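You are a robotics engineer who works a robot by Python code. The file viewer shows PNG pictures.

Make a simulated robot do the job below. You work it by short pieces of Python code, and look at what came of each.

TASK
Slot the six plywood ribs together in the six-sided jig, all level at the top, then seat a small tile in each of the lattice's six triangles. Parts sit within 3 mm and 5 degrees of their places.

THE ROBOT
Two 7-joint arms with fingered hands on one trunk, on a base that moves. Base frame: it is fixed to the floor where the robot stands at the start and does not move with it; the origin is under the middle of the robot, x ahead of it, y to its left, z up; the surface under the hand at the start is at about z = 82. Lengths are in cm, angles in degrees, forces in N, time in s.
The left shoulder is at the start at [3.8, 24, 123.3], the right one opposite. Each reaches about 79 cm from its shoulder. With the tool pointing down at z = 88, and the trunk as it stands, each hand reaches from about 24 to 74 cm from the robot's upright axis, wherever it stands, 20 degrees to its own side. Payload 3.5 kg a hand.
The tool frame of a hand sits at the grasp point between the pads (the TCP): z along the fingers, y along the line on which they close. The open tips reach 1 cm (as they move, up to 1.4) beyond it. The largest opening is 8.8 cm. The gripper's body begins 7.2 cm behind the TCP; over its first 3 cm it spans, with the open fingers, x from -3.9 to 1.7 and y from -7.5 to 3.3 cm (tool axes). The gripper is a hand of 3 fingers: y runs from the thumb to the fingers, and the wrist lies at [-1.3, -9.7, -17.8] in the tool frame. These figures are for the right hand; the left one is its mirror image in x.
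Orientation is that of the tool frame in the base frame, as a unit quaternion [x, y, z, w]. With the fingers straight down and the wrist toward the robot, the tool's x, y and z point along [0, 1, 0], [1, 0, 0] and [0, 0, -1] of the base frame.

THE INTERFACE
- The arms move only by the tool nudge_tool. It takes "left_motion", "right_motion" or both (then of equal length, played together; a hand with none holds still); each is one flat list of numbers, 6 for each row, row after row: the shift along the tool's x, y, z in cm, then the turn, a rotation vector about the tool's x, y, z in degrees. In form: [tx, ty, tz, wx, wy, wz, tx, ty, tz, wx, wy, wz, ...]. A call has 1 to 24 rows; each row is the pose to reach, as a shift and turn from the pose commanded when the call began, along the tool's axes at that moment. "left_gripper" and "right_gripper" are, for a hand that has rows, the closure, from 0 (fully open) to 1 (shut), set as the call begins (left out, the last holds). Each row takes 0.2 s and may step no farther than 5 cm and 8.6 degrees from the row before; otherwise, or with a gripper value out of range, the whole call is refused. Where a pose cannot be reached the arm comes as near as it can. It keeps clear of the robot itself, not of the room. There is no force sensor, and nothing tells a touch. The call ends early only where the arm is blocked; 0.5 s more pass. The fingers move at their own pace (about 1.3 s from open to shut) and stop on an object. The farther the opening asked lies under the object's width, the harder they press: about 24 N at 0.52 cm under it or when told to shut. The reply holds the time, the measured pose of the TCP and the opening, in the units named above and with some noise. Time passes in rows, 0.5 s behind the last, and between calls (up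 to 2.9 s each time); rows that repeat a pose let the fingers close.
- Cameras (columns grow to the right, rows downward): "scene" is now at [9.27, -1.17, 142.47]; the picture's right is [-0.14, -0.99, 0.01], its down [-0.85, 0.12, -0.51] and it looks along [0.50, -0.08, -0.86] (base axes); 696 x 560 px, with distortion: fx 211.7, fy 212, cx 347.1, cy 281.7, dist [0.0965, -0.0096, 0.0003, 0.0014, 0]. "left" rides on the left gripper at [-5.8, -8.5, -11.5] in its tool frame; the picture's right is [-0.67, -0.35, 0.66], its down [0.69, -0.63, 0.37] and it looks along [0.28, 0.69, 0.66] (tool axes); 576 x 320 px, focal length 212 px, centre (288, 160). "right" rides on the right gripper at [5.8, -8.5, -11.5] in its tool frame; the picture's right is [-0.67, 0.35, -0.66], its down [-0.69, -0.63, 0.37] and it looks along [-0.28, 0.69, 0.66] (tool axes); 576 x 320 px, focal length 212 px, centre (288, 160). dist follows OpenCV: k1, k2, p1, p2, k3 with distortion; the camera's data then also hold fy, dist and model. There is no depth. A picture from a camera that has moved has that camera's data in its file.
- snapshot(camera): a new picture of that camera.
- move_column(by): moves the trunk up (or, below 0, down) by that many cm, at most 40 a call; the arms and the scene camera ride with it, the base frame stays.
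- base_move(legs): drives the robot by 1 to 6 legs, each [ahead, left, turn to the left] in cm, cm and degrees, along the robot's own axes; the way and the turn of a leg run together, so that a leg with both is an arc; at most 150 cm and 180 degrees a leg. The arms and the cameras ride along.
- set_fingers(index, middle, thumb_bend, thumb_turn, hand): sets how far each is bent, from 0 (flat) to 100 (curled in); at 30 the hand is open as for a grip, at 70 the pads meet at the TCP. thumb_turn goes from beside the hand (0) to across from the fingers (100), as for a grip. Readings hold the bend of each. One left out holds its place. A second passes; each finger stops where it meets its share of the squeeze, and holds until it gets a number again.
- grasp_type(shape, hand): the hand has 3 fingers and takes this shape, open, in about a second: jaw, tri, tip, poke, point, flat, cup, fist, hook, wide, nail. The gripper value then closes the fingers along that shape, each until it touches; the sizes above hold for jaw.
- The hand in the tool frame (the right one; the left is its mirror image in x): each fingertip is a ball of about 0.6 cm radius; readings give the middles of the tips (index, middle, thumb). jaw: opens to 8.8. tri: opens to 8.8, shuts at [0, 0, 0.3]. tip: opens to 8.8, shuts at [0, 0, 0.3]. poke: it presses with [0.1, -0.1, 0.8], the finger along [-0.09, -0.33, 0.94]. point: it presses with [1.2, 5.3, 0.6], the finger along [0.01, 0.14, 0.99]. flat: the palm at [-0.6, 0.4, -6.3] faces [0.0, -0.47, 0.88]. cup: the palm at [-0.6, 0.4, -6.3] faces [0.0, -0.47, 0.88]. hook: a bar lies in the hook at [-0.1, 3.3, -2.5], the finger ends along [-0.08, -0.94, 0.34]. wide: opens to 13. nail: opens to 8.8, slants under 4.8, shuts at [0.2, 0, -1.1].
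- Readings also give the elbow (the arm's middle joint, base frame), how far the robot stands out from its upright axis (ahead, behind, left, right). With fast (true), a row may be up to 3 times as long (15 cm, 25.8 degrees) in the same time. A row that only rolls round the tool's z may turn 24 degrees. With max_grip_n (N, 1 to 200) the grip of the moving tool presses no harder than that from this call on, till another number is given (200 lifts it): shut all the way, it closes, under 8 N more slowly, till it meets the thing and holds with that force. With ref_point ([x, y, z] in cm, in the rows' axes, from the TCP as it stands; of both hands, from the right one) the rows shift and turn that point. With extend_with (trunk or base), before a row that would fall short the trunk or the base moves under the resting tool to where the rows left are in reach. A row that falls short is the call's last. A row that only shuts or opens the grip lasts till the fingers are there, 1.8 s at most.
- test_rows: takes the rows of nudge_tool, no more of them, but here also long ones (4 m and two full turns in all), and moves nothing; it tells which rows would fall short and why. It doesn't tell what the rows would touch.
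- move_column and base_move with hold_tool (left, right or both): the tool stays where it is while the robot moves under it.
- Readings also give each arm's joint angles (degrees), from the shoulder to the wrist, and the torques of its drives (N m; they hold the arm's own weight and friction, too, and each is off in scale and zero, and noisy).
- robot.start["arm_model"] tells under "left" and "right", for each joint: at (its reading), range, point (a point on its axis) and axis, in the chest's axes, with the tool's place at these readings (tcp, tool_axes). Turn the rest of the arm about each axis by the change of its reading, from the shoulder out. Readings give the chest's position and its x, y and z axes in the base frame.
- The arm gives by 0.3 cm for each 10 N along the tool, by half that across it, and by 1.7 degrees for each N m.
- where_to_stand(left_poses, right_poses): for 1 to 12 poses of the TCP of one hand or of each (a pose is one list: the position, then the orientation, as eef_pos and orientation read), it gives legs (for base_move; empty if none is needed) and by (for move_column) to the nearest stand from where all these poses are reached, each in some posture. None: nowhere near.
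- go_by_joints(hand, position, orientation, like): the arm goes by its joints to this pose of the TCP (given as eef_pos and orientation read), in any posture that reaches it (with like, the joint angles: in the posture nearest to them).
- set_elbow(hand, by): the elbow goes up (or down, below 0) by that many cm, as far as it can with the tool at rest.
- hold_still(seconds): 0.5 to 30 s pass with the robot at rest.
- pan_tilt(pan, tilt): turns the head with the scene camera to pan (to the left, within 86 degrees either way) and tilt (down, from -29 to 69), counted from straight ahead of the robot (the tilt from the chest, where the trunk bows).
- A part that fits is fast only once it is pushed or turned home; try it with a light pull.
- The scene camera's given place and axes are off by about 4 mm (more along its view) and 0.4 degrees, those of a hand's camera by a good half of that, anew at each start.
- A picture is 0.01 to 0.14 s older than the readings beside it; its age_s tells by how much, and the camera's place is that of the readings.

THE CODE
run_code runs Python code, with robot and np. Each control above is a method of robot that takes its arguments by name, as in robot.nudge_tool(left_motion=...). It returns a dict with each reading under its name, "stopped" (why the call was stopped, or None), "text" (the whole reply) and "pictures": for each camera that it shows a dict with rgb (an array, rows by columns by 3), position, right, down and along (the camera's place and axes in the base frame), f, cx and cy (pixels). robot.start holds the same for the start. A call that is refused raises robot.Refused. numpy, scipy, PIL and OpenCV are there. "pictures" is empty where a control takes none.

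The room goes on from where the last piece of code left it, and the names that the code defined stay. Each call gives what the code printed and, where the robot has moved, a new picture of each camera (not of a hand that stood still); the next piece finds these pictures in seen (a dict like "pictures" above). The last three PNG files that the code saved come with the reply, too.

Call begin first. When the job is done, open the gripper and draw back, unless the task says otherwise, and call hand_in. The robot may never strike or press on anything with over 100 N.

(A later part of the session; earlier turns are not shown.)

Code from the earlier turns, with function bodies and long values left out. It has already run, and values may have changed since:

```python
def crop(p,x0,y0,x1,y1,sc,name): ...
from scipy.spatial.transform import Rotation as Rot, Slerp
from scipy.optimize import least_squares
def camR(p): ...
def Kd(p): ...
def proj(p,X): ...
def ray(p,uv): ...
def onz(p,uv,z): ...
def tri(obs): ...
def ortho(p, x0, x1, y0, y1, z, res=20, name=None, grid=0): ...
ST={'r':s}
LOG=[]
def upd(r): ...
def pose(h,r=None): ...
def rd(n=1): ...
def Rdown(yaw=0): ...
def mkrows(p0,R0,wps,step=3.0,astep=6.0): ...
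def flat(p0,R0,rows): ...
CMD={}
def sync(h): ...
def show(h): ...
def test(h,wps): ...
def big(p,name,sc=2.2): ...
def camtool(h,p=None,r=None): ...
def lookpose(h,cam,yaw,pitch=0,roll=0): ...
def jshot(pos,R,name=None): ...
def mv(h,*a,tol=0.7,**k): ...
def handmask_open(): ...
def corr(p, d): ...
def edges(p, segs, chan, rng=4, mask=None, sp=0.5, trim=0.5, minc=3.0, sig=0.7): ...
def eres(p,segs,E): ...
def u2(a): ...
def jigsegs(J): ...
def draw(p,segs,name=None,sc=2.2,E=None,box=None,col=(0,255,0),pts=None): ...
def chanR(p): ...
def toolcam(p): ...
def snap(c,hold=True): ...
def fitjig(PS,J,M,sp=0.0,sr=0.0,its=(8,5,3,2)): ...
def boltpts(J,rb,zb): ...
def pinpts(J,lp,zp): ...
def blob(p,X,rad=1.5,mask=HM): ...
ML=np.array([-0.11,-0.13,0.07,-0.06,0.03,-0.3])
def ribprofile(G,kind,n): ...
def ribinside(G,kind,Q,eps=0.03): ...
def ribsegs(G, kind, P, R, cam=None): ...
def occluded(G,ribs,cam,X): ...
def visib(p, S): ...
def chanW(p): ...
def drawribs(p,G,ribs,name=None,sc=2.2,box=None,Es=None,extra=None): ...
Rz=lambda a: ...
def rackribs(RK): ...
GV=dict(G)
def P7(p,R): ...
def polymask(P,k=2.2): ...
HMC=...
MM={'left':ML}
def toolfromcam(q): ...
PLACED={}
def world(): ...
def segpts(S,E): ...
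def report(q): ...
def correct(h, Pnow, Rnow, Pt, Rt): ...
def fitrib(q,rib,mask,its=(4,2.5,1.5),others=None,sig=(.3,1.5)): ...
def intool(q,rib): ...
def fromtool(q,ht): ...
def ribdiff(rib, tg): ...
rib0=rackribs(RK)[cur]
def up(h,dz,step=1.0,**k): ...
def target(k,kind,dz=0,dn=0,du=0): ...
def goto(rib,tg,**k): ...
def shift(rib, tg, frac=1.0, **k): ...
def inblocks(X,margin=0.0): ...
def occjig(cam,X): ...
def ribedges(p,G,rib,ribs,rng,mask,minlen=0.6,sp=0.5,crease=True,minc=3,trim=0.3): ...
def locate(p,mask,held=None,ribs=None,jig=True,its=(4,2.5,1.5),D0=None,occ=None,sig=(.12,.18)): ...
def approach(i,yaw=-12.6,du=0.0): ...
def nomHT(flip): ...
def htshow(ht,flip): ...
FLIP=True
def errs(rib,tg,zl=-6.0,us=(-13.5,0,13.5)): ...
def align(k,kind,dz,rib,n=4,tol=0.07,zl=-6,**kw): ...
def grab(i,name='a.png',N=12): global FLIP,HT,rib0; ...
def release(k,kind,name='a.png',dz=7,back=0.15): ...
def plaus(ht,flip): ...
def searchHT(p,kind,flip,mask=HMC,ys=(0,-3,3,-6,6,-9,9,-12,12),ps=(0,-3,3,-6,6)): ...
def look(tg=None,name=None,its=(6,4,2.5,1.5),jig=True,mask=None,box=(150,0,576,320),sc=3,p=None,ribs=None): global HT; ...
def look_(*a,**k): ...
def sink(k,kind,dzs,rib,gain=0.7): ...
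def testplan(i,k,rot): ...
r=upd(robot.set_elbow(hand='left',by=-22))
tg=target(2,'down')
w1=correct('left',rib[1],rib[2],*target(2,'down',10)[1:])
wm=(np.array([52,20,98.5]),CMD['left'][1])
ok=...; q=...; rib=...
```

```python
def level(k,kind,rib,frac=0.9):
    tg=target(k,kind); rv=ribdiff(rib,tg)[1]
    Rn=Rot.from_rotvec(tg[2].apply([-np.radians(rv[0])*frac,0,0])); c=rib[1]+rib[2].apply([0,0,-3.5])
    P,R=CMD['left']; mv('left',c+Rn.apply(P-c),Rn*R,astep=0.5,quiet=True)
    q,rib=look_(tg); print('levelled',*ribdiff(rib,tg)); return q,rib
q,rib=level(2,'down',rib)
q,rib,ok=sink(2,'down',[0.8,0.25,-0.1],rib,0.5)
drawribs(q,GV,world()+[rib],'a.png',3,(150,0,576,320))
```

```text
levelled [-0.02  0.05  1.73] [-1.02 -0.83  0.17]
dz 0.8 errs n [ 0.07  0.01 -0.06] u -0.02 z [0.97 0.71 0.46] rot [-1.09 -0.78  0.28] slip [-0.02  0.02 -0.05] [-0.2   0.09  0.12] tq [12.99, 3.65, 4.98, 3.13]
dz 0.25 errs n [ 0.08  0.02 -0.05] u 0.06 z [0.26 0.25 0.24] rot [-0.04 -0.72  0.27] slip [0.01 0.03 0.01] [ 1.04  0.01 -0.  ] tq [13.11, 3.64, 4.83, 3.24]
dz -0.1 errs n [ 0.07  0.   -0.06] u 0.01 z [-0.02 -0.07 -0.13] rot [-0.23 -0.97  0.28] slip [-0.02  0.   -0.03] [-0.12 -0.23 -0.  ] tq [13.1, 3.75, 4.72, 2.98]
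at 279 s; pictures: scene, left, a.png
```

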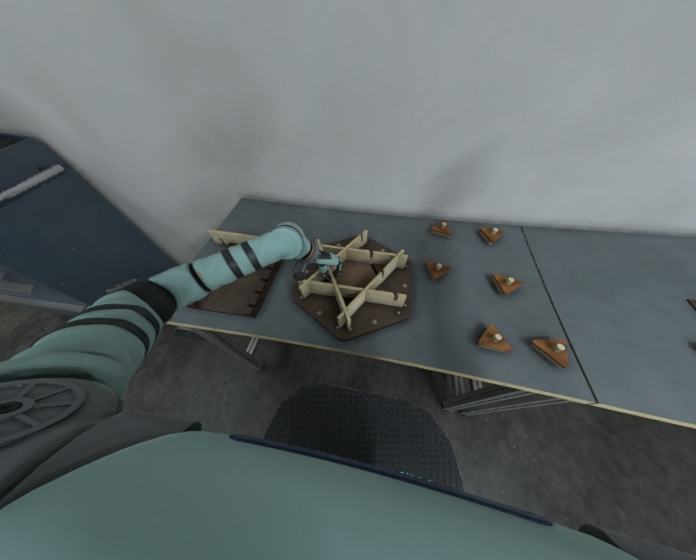

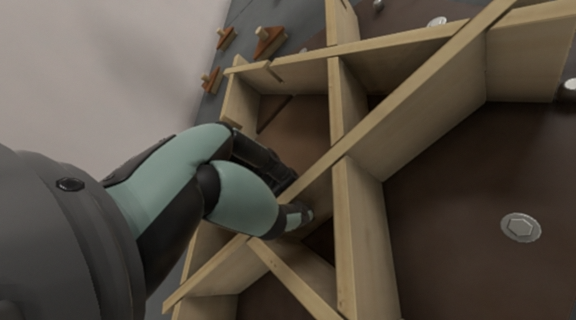

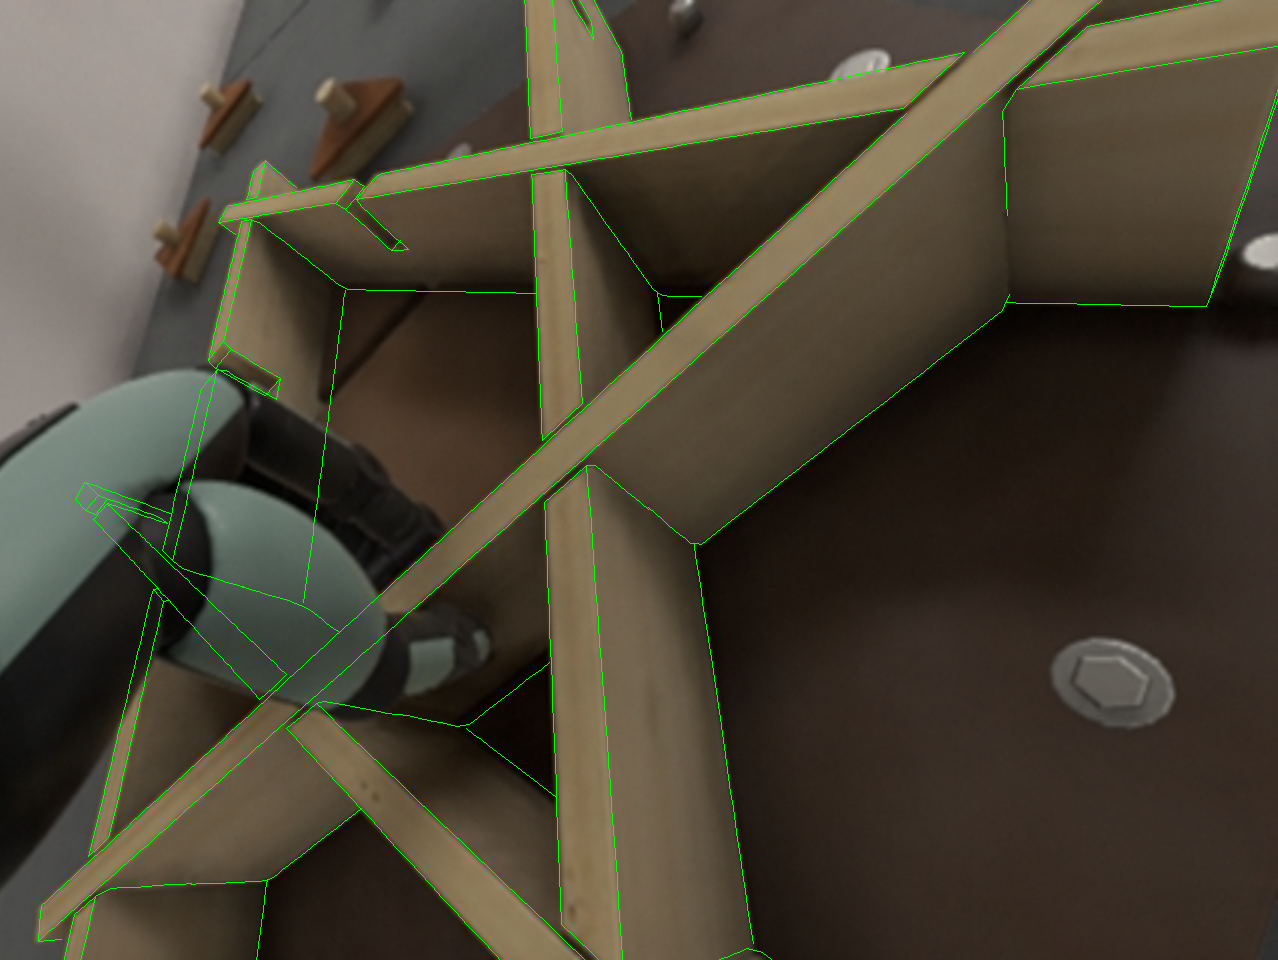

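```python
up('left',-0.2,0.1); q,rib=look(tg); print(ST['r']['left_joint torques'])
q,rib=release(2,'down',back=0.2)
mv('left',wps=[([50,12,99],CMD['left'][1]),([55,22,99],Rdown(-12.6))],step=2.5)
testplan(5,5,-60)
```

```text
left [49.62 12.15 88.44] w 0.51 err [0.19 0.   0.23] rot [ 0.11 -0.03  0.34] q [ 41.  46. -46.  95.  86. -64.   1.]
n 280 res 0.23 D [ 0.14 -0.03  0.13 -0.02 -0.03  0.03] | tool [49.6  12.02 88.16] vs read [-0.02 -0.14 -0.28] [-0.18 -0.02  0.11] vs cmd [ 0.17 -0.13 -0.05] [ 0.15 -0.02  0.44]
in hand [-0.1   0.01 -1.24] [-0.4  -0.46 -1.23] w 0.51 res 0.08 n 167
   rib-target [-0.08  0.04 -0.1 ] [-0.31 -0.75  0.35]
[11.74, 3.37, 3.61, 2.57, 0.01, 0.04, 0.09]
left [49.67 12.21 95.48] w 1.92 err [0.24 0.06 0.07] rot [ 0.35 -0.11  0.34] q [ 47.  52. -45. 102.  92. -70.  10.]
n 340 res 0.18 D [ 0.12  0.05  0.07  0.09  0.08 -0.11] | tool [49.62 12.09 95.22] vs read [-0.06 -0.14 -0.23] [-0.19  0.13  0.11] vs cmd [ 0.19 -0.06 -0.19] [0.15 0.14 0.45]
placed vs target [ 0.01  0.06 -0.07] [-0.1  -0.26  0.16] res 0.08
left [55.27 22.05 98.92] w 1.92 err [ 0.27  0.05 -0.08] rot [0.27 0.21 0.26] q [ 46.  61. -42. 110.  70. -87.  79.]
every row is in reach
left fingertips at the last pose, as now bent (base frame): [[54.4, -4.6, 87.7], [55.7, -4.3, 87.7], [53.9, -1.3, 87.7]]
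at 288 s; pictures: scene, left, a.png
```

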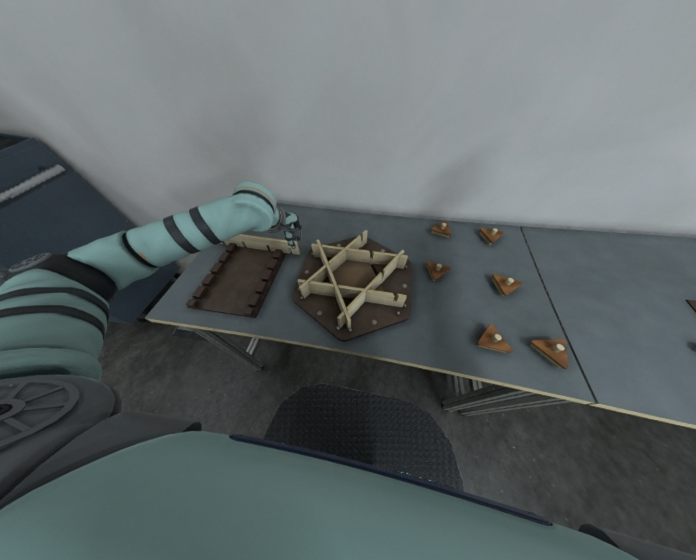

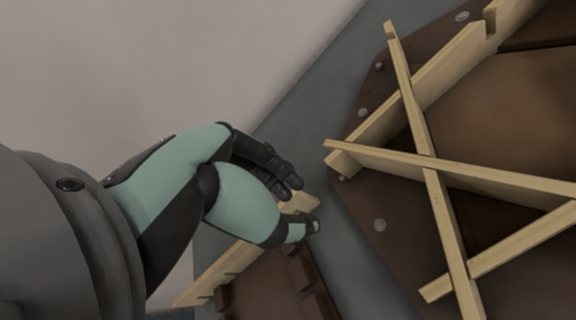

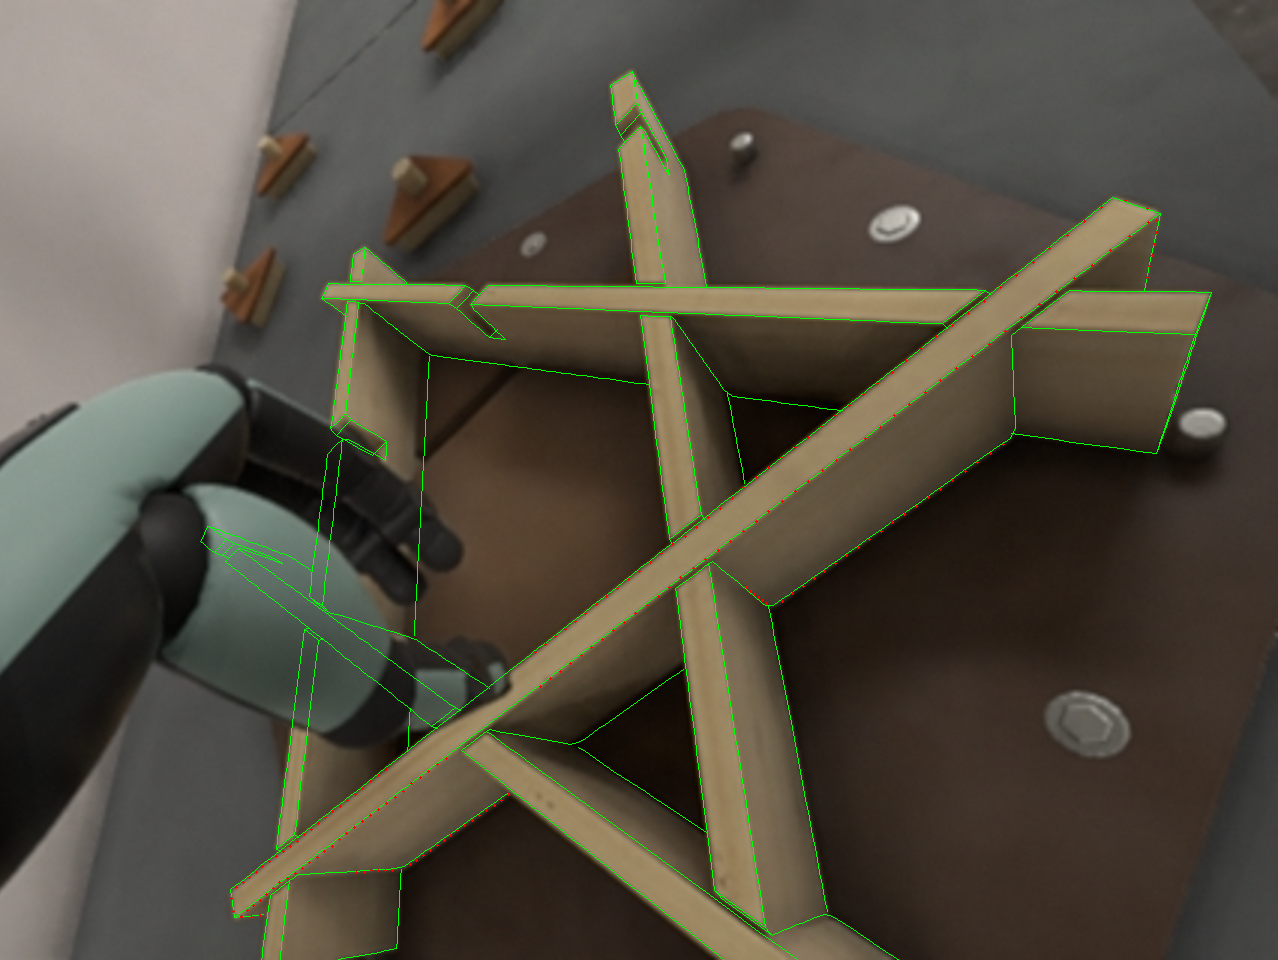

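```python
q=approach(5)
q,rib=grab(5)
```

```text
left [68.85 40.73 91.91] w 2.52 err [ 0.2  -0.11 -0.09] rot [0.09 0.07 0.1 ] q [ 46.  56. -35.  56.  82. -56.  16.]
n 153 res 0.08 D [-0.03 -0.09 -0.19 -0.04  0.1   0.12] | tool [68.88 40.73 91.98] vs read [ 0.03 -0.    0.06] [ 0.04  0.07 -0.02] vs cmd [ 0.23 -0.11 -0.02] [0.12 0.14 0.08]
left [68.56 40.88 90.26] w 2.52 err [ 0.14 -0.07 -0.06] rot [0.21 0.21 0.18] q [ 45.  55. -35.  55.  81. -54.  14.]
n 145 res 0.10 D [-0.17 -0.1  -0.1  -0.09  0.02  0.04] | tool [68.66 40.82 90.33] vs read [ 0.1  -0.05  0.04] [ 0.06  0.04 -0.01] vs cmd [ 0.24 -0.13  0.02] [0.27 0.25 0.17]
left [68.52 40.83 87.54] w 2.52 err [ 0.11 -0.13 -0.04] rot [0.36 0.32 0.27] q [ 45.  52. -35.  50.  81. -51.  11.]
n 125 res 0.11 D [-0.05 -0.13 -0.13 -0.03  0.2   0.05] | tool [68.59 40.85 87.65] vs read [0.07 0.04 0.09] [ 0.04  0.05 -0.02] vs cmd [ 0.18 -0.12  0.06] [0.4  0.37 0.25]
left [68.59 40.79 87.54] w 0.47 err [ 0.18 -0.17 -0.04] rot [0.36 0.32 0.27] q [ 44.  52. -35.  51.  80. -51.  11.]
0.47 [[-0.4, 0.86, 0.34], [0.9, 0.77, 0.34], [-0.04, -0.85, 0.25]]
0.47 [[-0.4, 0.86, 0.34], [0.9, 0.77, 0.34], [-0.04, -0.85, 0.25]]
Traceback (most recent call last):
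  File "code59", line 3, in <module>
    q,rib=grab(5)
          ~~~~^^^
  File "code42", line 9, in grab
    p=snap('left'); q=locate(p,HMC,held=rib0); rib,inf=fitrib(q,rib0,HMC); HT=intool(q,rib); print('gripped',inf['x'],HT[1])
                      ~~~~~~^^^^^^^^^^^^^^^^^
  File "code27", line 45, in locate
    X=np.concatenate(Xs);E=np.concatenate(Es);W=np.concatenate(Ws)
ValueError: need at least one array to concatenate
at 300 s; pictures: scene, left
```

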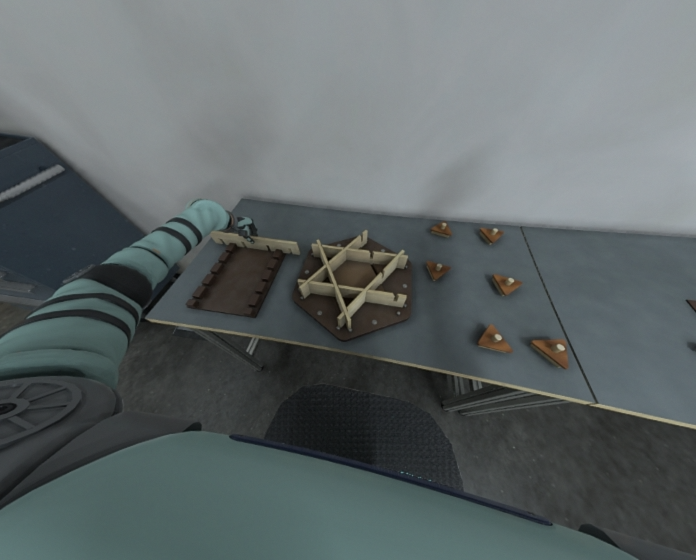

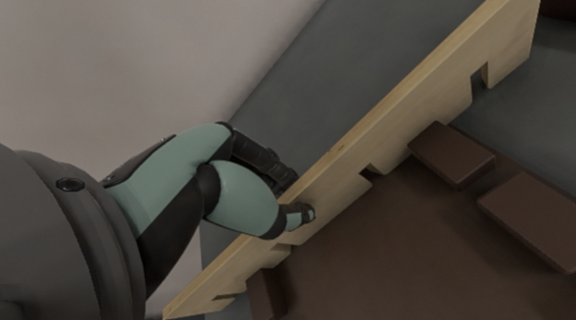

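```python
_locate=locate
def locate(p,*a,**k):
    try: return _locate(p,*a,**k)
    except ValueError:
        q=corr(p,MM[p['cam']]); q['E']=np.zeros((0,7)); q['D']=np.zeros(6); q['res']=0; return q
p=LOG[-1]; q=corr(p,ML); rib,inf=fitrib(q,rib0,HMC); HT=intool(q,rib); print(htshow(HT,FLIP))
up('left',2,step=0.4,quiet=True); up('left',8.5,step=1.2)
q,rib=look(rib0)
tg=target(5,'down')
w1=correct('left',rib[1],rib[2],*target(5,'down',10)[1:])
wm=(np.array([55,15,98.5]),CMD['left'][1])
test('left',[wm,w1])
mv('left',wps=[wm],step=2.0); mv('left',wps=[w1],step=1.5,astep=4)
q,rib=look(tg)
q,rib,ok=align(5,'down',8,rib,n=1)
q,rib,ok=align(5,'down',6.6,rib,n=3,tol=0.09); print(ok)
drawribs(q,GV,world()+[rib],'a.png',3,(150,0,576,320))
```

```text
(array([-0.03, -0.13, -1.24]), array([-0.13, -2.37, -0.05]))
left [68.58 40.97 98.14] w 0.44 err [0.17 0.01 0.06] rot [-0.08 -0.04  0.18] q [ 48.  62. -33.  64.  86. -64.  22.]
n 0 res 0.00 D [0. 0. 0. 0. 0. 0.] | tool [68.53 40.87 97.97] vs read [-0.06 -0.11 -0.15] [-0.11 -0.1   0.1 ] vs cmd [ 0.12 -0.09 -0.12] [-0.2  -0.14  0.28]
in hand [ 0.   -0.09 -1.23] [-1.46 -0.77  0.91] w 0.44 res 0.11 n 233
   rib-target [-0.23  0.02 10.39] [-1.84 -1.26  1.02]
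every row is in reach
left fingertips at the last pose, as now bent (base frame): [[54.2, -3.7, 98.0], [55.6, -3.3, 98.0], [54.2, -2.1, 98.2]]
left [55.27 14.92 98.48] w 0.43 err [ 0.27 -0.08 -0.02] rot [-0.01 -0.13  0.11] q [ 52.  50. -47. 106.  66. -93.  86.]
left [54.35 -2.79 98.37] w 0.44 err [ 0.09 -0.05 -0.03] rot [-0.14 -0.17 -0.  ] q [ 66.  27. -50.  74.  90. -74.   8.]
n 200 res 0.28 D [0.15 0.15 0.15 0.02 0.15 0.02] | tool [54.58 -2.91 98.09] vs read [ 0.21 -0.09 -0.27] [-0.1   0.15  0.07] vs cmd [ 0.32 -0.17 -0.31] [-0.12  0.    0.06]
in hand [-0.06 -0.05 -1.22] [-1.2  -0.31  2.06] w 0.44 res 0.16 n 209
   rib-target [0.17 0.26 9.81] [0.4  0.51 0.94]
n 181 res 0.30 D [0.04 0.12 0.19 0.11 0.04 0.05] | tool [54.31 -2.77 96.3 ] vs read [ 0.09 -0.02 -0.16] [-0.16  0.11 -0.03] vs cmd [ 0.35 -0.11 -0.29] [-0.3  -0.01 -0.02]
in hand [-0.08 -0.06 -1.22] [-0.81 -0.34  2.89] w 0.44 res 0.14 n 209
   rib-target [-0.06  0.03  8.02] [ 0.34 -0.22  0.75]
   low errs n [ 0.14 -0.04 -0.22] u 0.06 z [7.94 8.02 8.1 ]
n 166 res 0.34 D [ 0.1   0.08  0.22  0.11  0.07 -0.04] | tool [54.31 -2.84 94.96] vs read [ 0.04 -0.1  -0.17] [-0.21  0.05  0.06] vs cmd [ 0.36 -0.12 -0.2 ] [-0.28  0.02  0.24]
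in hand [-0.1  -0.05 -1.22] [-0.74 -0.3   2.97] w 0.44 res 0.13 n 212
   rib-target [ 0.01 -0.01  6.69] [0.05 0.07 0.34]
   low errs n [ 0.08  0.   -0.08] u -0.0 z [6.67 6.69 6.7 ]
True
at 315 s; pictures: scene, left, a.png
```

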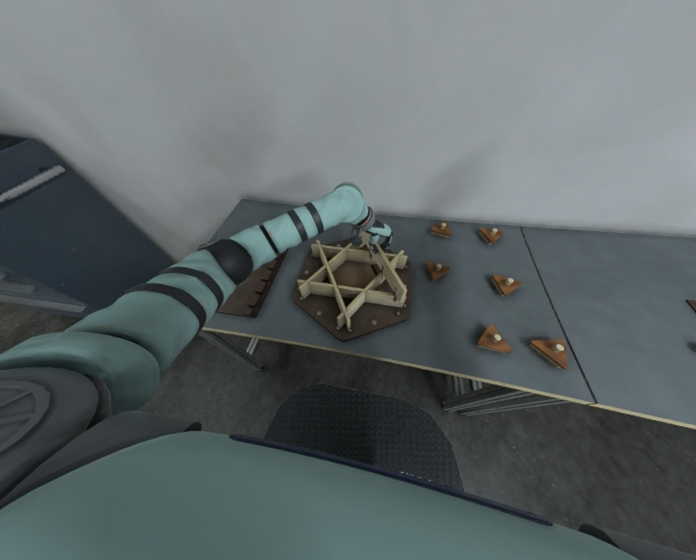

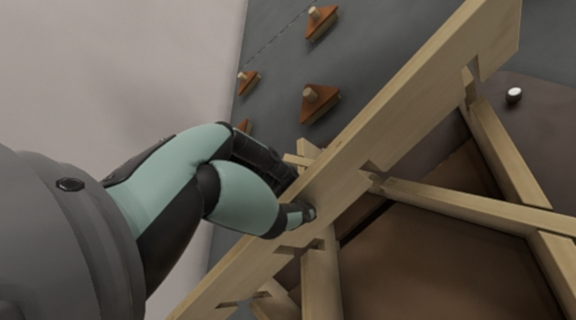

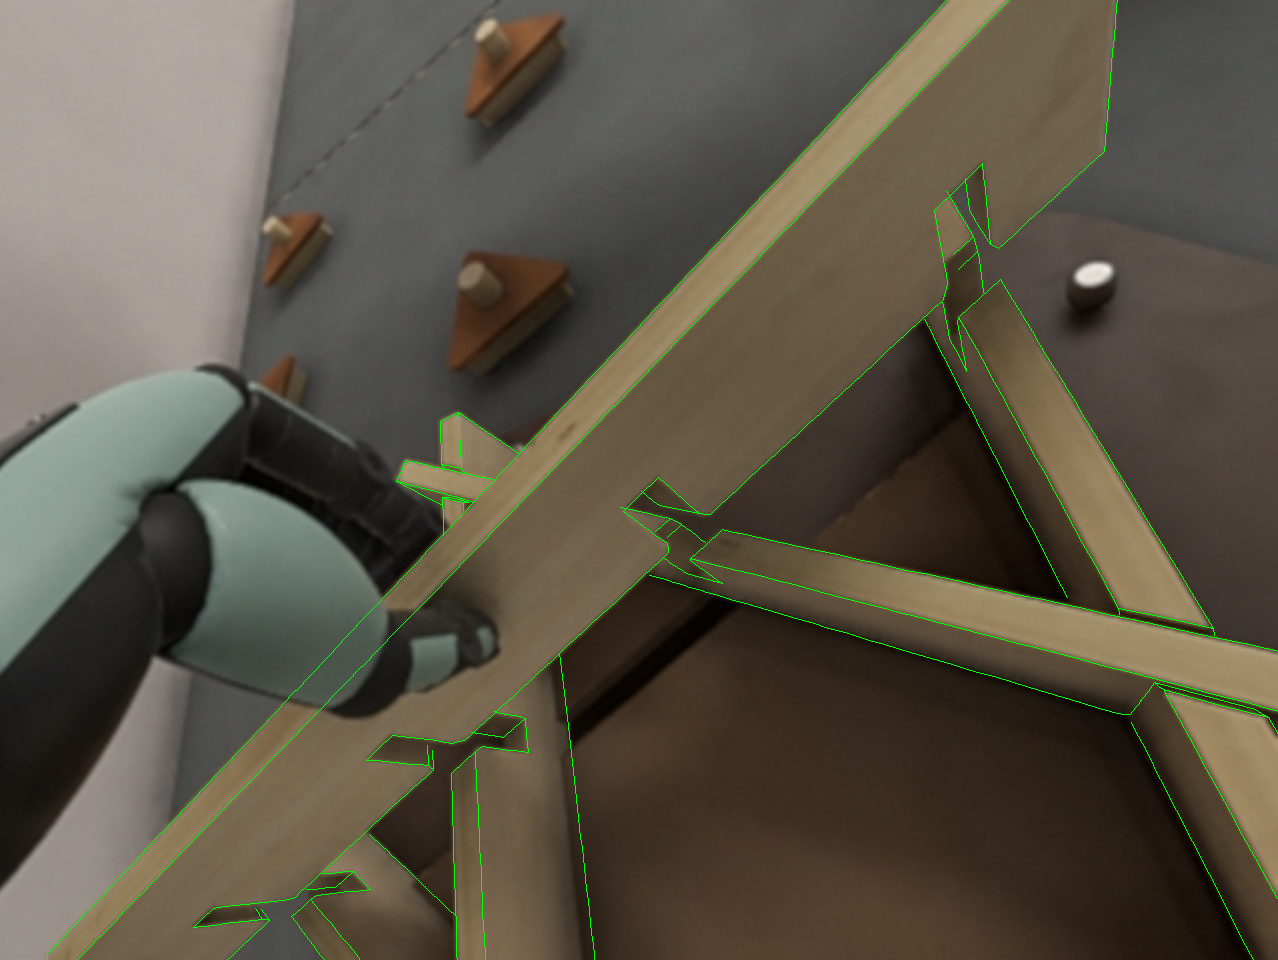

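```python
q,rib,ok=align(5,'down',5.2,rib,n=2,tol=0.09)
if ok: q,rib,ok=sink(5,'down',[3.8,3.2,2.5],rib)
if ok: q,rib,ok=sink(5,'down',[1.6,0.8,0.25,-0.1],rib,0.5)
drawribs(q,GV,world()+[rib],'a.png',3,(150,0,576,320))
```

```text
n 150 res 0.32 D [ 0.04  0.1   0.11  0.11  0.1  -0.01] | tool [54.32 -2.88 93.41] vs read [ 0.05 -0.11 -0.24] [-0.01  0.04  0.05] vs cmd [ 0.37 -0.17 -0.27] [-0.01  0.1   0.11]
in hand [-0.08 -0.04 -1.22] [-0.77 -0.08  2.85] w 0.43 res 0.12 n 211
   rib-target [0.06 0.02 5.13] [-0.01  0.51 -0.24]
   low errs n [-0.05  0.01  0.07] u 0.02 z [5.13 5.13 5.13]
dz 3.8 errs n [-0.07 -0.02  0.04] u 0.01 z [3.9  3.88 3.85] rot [-0.09  0.46 -0.23] slip [-0.01  0.02  0.02] [-0.01 -0.    0.02] tq [16.71, 1.09, 4.2, 3.49]
dz 3.2 errs n [-0.03 -0.    0.03] u -0.06 z [3.19 3.08 2.97] rot [-0.48  0.47 -0.12] slip [ 0.03 -0.01 -0.04] [-0.4  -0.01  0.11] tq [16.4, 1.19, 4.24, 3.42]
dz 2.5 errs n [ 0.11  0.05 -0.02] u -0.21 z [2.26 2.46 2.65] rot [0.84 0.44 0.29] slip [ 0.04 -0.24 -0.05] [1.26 0.02 0.39] tq [16.74, 1.71, 4.09, 3.22]
dz 1.6 errs n [-0.02  0.02  0.07] u 0.04 z [2.03 1.68 1.33] rot [-1.48  0.24 -0.19] slip [-0.03  0.31  0.05] [-2.28 -0.14 -0.47] tq [16.28, 1.32, 3.86, 3.59]
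   halt
at 323 s; pictures: scene, left, a.png
```

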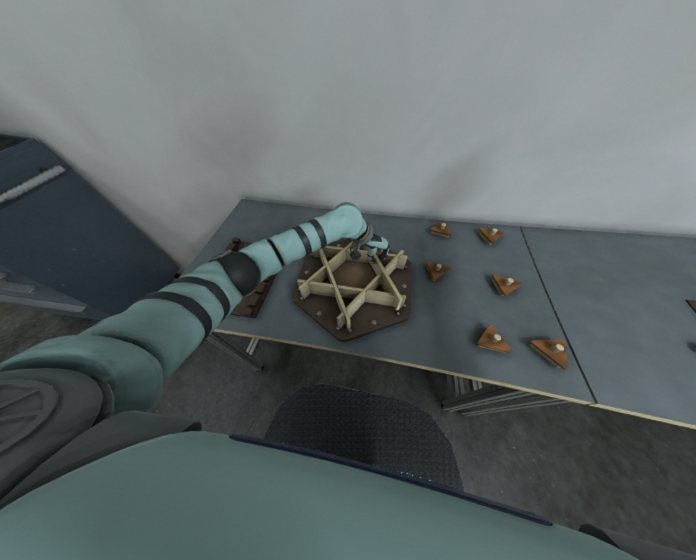

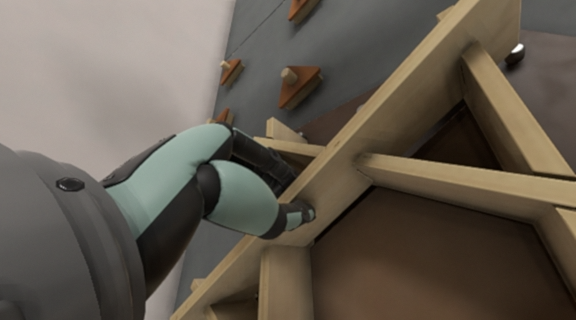

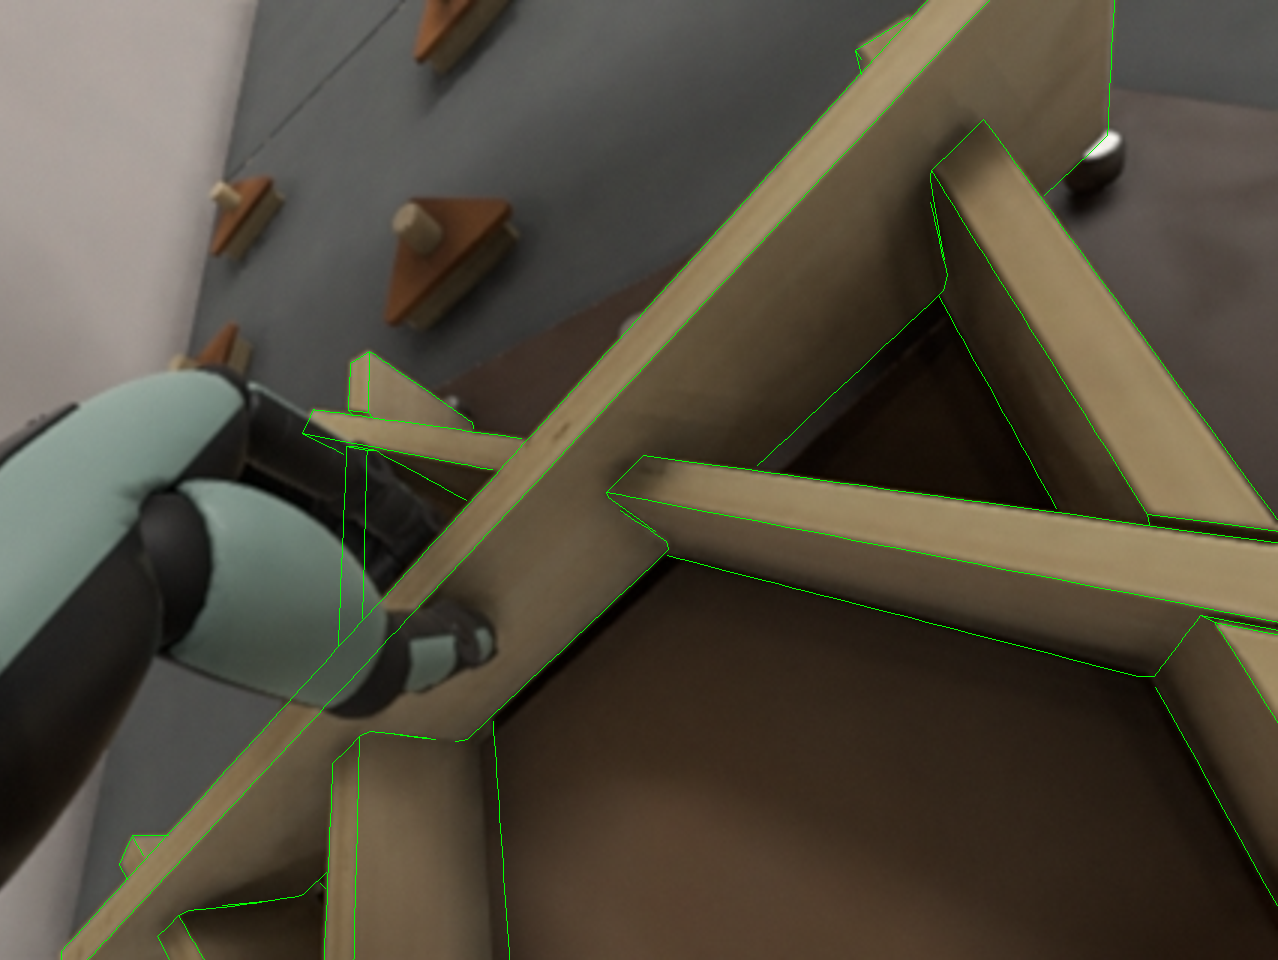

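```python
q,rib=level(5,'down',rib)
q,rib,ok=sink(5,'down',[0.8,0.25,-0.1],rib,0.5)
drawribs(q,GV,world()+[rib],'a.png',3,(150,0,576,320))
```

```text
levelled [ 0.08 -0.12  1.58] [0.28 0.55 0.07]
dz 0.8 errs n [-0.01  0.02  0.05] u 0.05 z [1.04 0.87 0.71] rot [-0.71  0.05 -0.15] slip [-0.02  0.18  0.05] [-0.94 -0.47 -0.2 ] tq [15.8, 1.75, 3.89, 2.99]
dz 0.25 errs n [-0.    0.01  0.02] u 0.01 z [ 0.48  0.24 -0.  ] rot [-1.04 -0.2  -0.05] slip [-0.03 -0.02  0.02] [-0.37 -0.25  0.13] tq [16.86, 1.3, 3.74, 3.8]
dz -0.1 errs n [0.11 0.07 0.03] u -0.11 z [-0.1  -0.09 -0.08] rot [ 0.03 -0.29  0.16] slip [ 0.06 -0.17 -0.06] [ 1.11 -0.08  0.19] tq [15.88, 1.31, 3.87, 3.11]
at 328 s; pictures: scene, left, a.png
```

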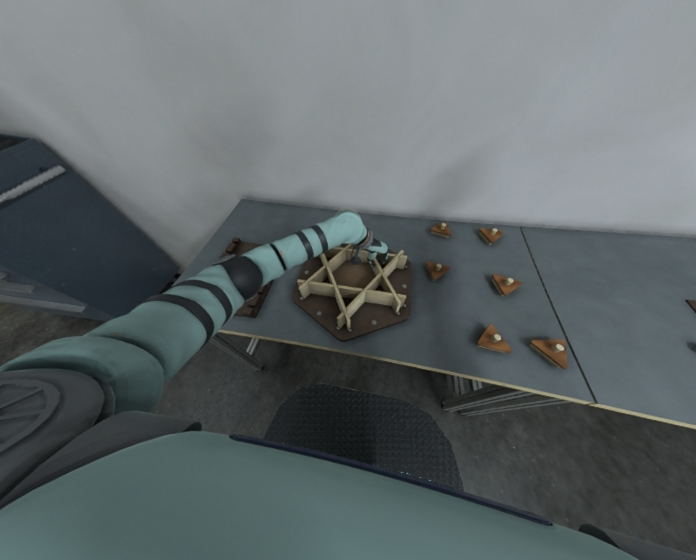

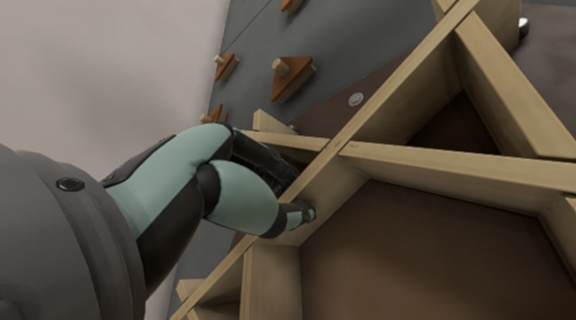

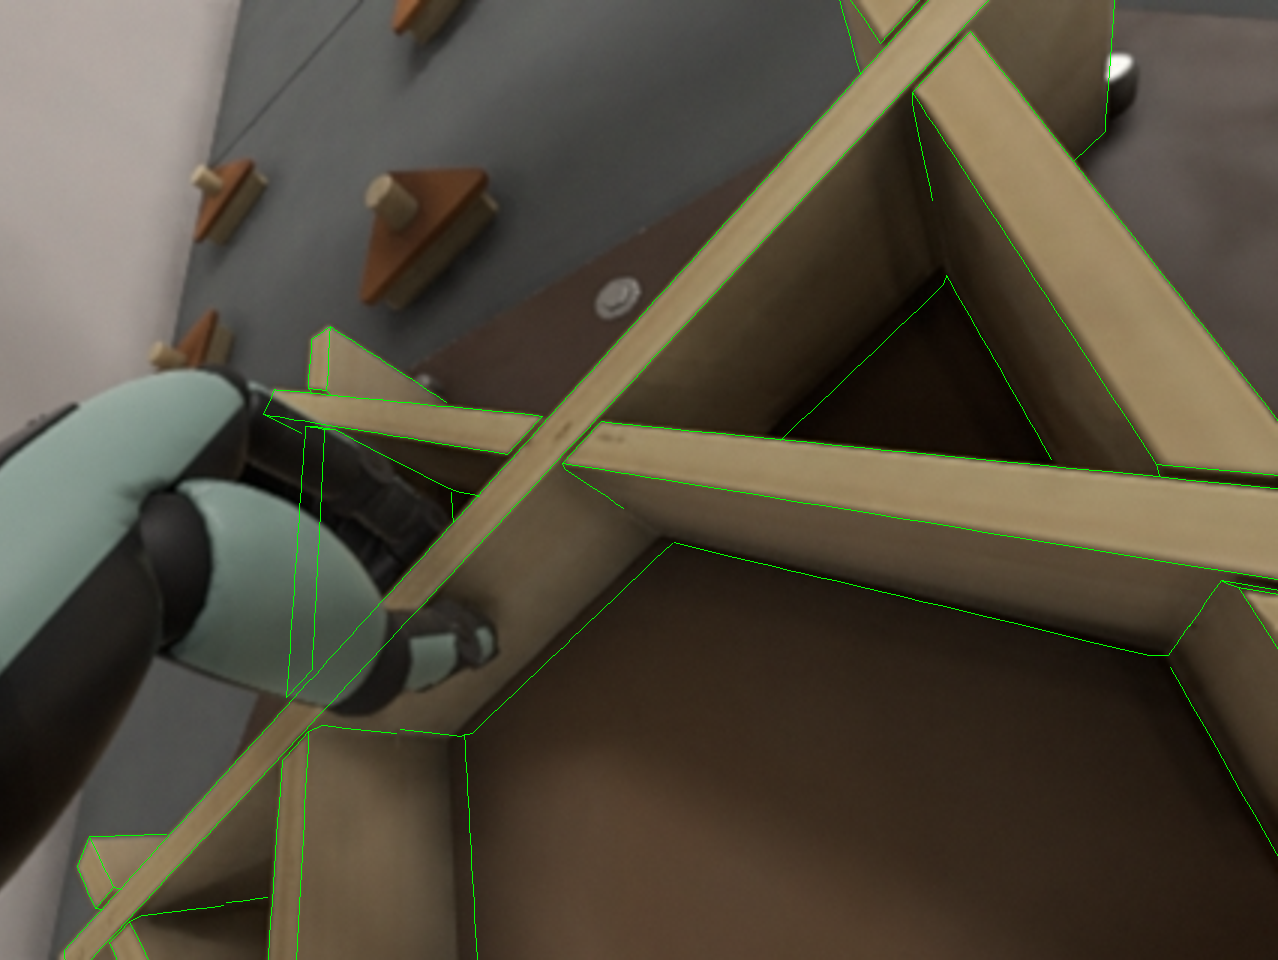

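```python
up('left',-0.2,0.1); q,rib=look(tg); print(ST['r']['left_joint torques'])
q,rib=release(5,'down',back=0.2,name=None)
LP=[]
for pos,yaw in (([55,8,101],-72),([50,16,101],-30),([50,20,100],10)):
    mv('left',pos,Rdown(yaw),quiet=True); p=snap('left'); LP.append(locate(p,HMC))
def fitall(LP):
    res={}
    for k,rb_ in PLACED.items():
        kind,P,R=rb_; x=np.zeros(6); S0_=ribsegs(GV,kind,np.zeros(3),Rot.identity())
        ap=lambda x:(kind,P+R.apply(x[:3]),R*Rot.from_rotvec(np.radians(x[3:])))
        for rng in(3,1.5):
            Es=[ribedges(q,GV,ap(x),world(),rng,q.get('mask',HMC),sp=0.5) for q in LP]
            def f(x):
                _,P_,R_=ap(x); return np.concatenate([((proj(q,R_.apply(segpts(S0_,E))+P_)-E[:,2:4])*E[:,4:6]).sum(1)/0.4 for q,E in zip(LP,Es) if len(E)]+[x/np.array([.3]*3+[1.5]*3)])
            x=least_squares(f,x,loss='cauchy').x
        print('rib',k,kind,'n,u,z',x[:3],'rot',x[3:],'end heights',(x[2]+np.radians(x[3])*np.array([-16.5,16.5])))
fitall(LP)
big(LP[1],'a.png')
```

```text
left [54.3  -2.79 88.55] w 0.38 err [ 0.27 -0.16  0.26] rot [-0.02  0.11  0.17] q [ 59.  21. -51.  63.  84. -63.  -6.]
search
n 113 res 0.25 D [ 0.1   0.03  0.13  0.17  0.09 -0.08] | tool [54.32 -2.81 88.25] vs read [ 0.02 -0.02 -0.3 ] [-0.11  0.07 -0.01] vs cmd [ 0.29 -0.17 -0.05] [-0.13  0.18  0.16]
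in hand [-0.25 -0.   -1.2 ] [-1.77 -0.85  3.37] w 0.38 res 0.05 n 116
   rib-target [ 0.02 -0.16 -0.06] [ 0.19 -0.34  0.31]
[14.05, 1.39, 2.53, 2.11, -0.17, -0.23, 0.05]
left [54.37 -2.76 95.42] w 2.24 err [ 0.34 -0.13 -0.07] rot [-0.   -0.    0.06] q [ 63.  26. -50.  72.  88. -71.   3.]
n 158 res 0.19 D [-0.03  0.12  0.13  0.21 -0.02 -0.03] | tool [54.37 -2.79 95.26] vs read [ 0.01 -0.01 -0.12] [-0.28  0.03 -0.11] vs cmd [ 0.34 -0.15 -0.23] [-0.07  0.17  0.06]
placed vs target [ 0.06 -0.06 -0.06] [ 0.22 -0.12  0.13] res 0.08
rib 0 up n,u,z [ 0.01  0.14 -0.03] rot [-0.51 -1.16 -0.4 ] end heights [ 0.12 -0.17]
rib 3 up n,u,z [ 0.   -0.01 -0.02] rot [ 0.03  0.15 -0.03] end heights [-0.03 -0.01]
rib 1 mix n,u,z [ 0.05 -0.   -0.11] rot [ 0.28 -0.01  0.11] end heights [-0.19 -0.03]
rib 4 mix n,u,z [ 0.01 -0.16 -0.  ] rot [0.14 0.13 0.06] end heights [-0.05  0.04]
rib 2 down n,u,z [-0.02  0.07 -0.12] rot [ 0.13 -0.14  0.03] end heights [-0.15 -0.08]
rib 5 down n,u,z [ 0.01  0.02 -0.  ] rot [-0.01 -0.68 -0.01] end heights [ 0.   -0.01]
at 341 s; pictures: scene, left, a.png
```

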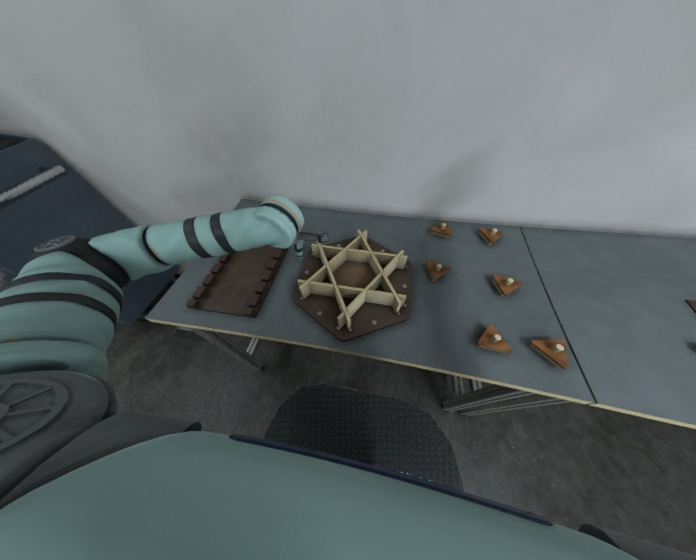

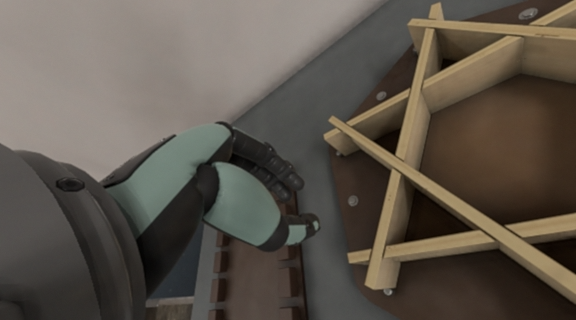

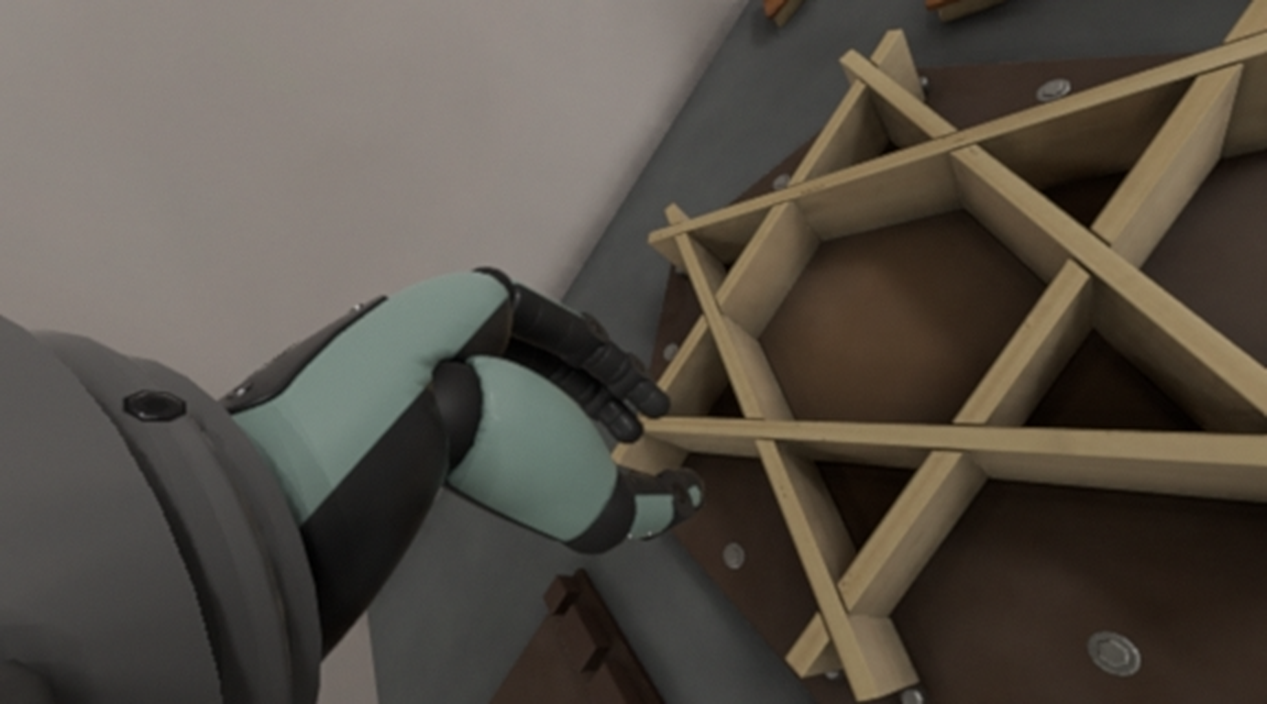

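```python
mv('left',wps=[([46,32,106],Rdown(0)),([42,42,108],Rdown(0))])
sync('right'); show('right')
RP=[]
def rshot(pos,R,name=None):
    mv('right',pos,R); p=snap('right'); RP.append(p)
    if name: big(p,name)
    return p
test('right',[([36,-42,104],Rdown(-12.6)),([50,-36,100],Rdown(-12.6)),([45,-14,102],Rdown(0)),([44,-4,100],Rdown(20))])
rshot([30,-48,103],Rdown(-25),'a.png')
rshot([50,-38,98],Rdown(-20),'b.png')
rshot([45,-12,102],Rdown(0),'c.png')
```

```text
left [ 42.18  41.82 108.13] w 2.24 err [ 0.18 -0.18  0.13] rot [-0.16  0.16  0.16] q [ 26. 130. -42. 136.  77. -37.  80.]
right [ 26.85 -50.31 115.54] w 8.75 err [0. 0. 0.] rot [0. 0. 0.] q [ -2.  83.  31. 102. 112. -96.  37.]
every row is in reach
right fingertips at the last pose, as now bent (base frame): [[48.4, -1.9, 99.9], [48.9, -3.2, 99.8], [39.2, -5.7, 100.0]]
right [ 29.88 -48.   103.1 ] w 8.75 err [-0.12  0.    0.1 ] rot [-0.03  0.25 -0.  ] q [  0.  72.  13. 110.  84. -86.  54.]
right [ 49.84 -37.98  98.16] w 8.75 err [-0.16  0.02  0.16] rot [-0.04  0.25 -0.2 ] q [ 42.  48. -22.  84.  65. -87.  56.]
right [ 44.87 -12.01 102.16] w 8.75 err [-0.13 -0.01  0.16] rot [ 0.    0.32 -0.16] q [  48.   35.  -35.  113.   72. -114.   82.]
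at 352 s; pictures: scene, right, left, a.png, b.png, c.png
```

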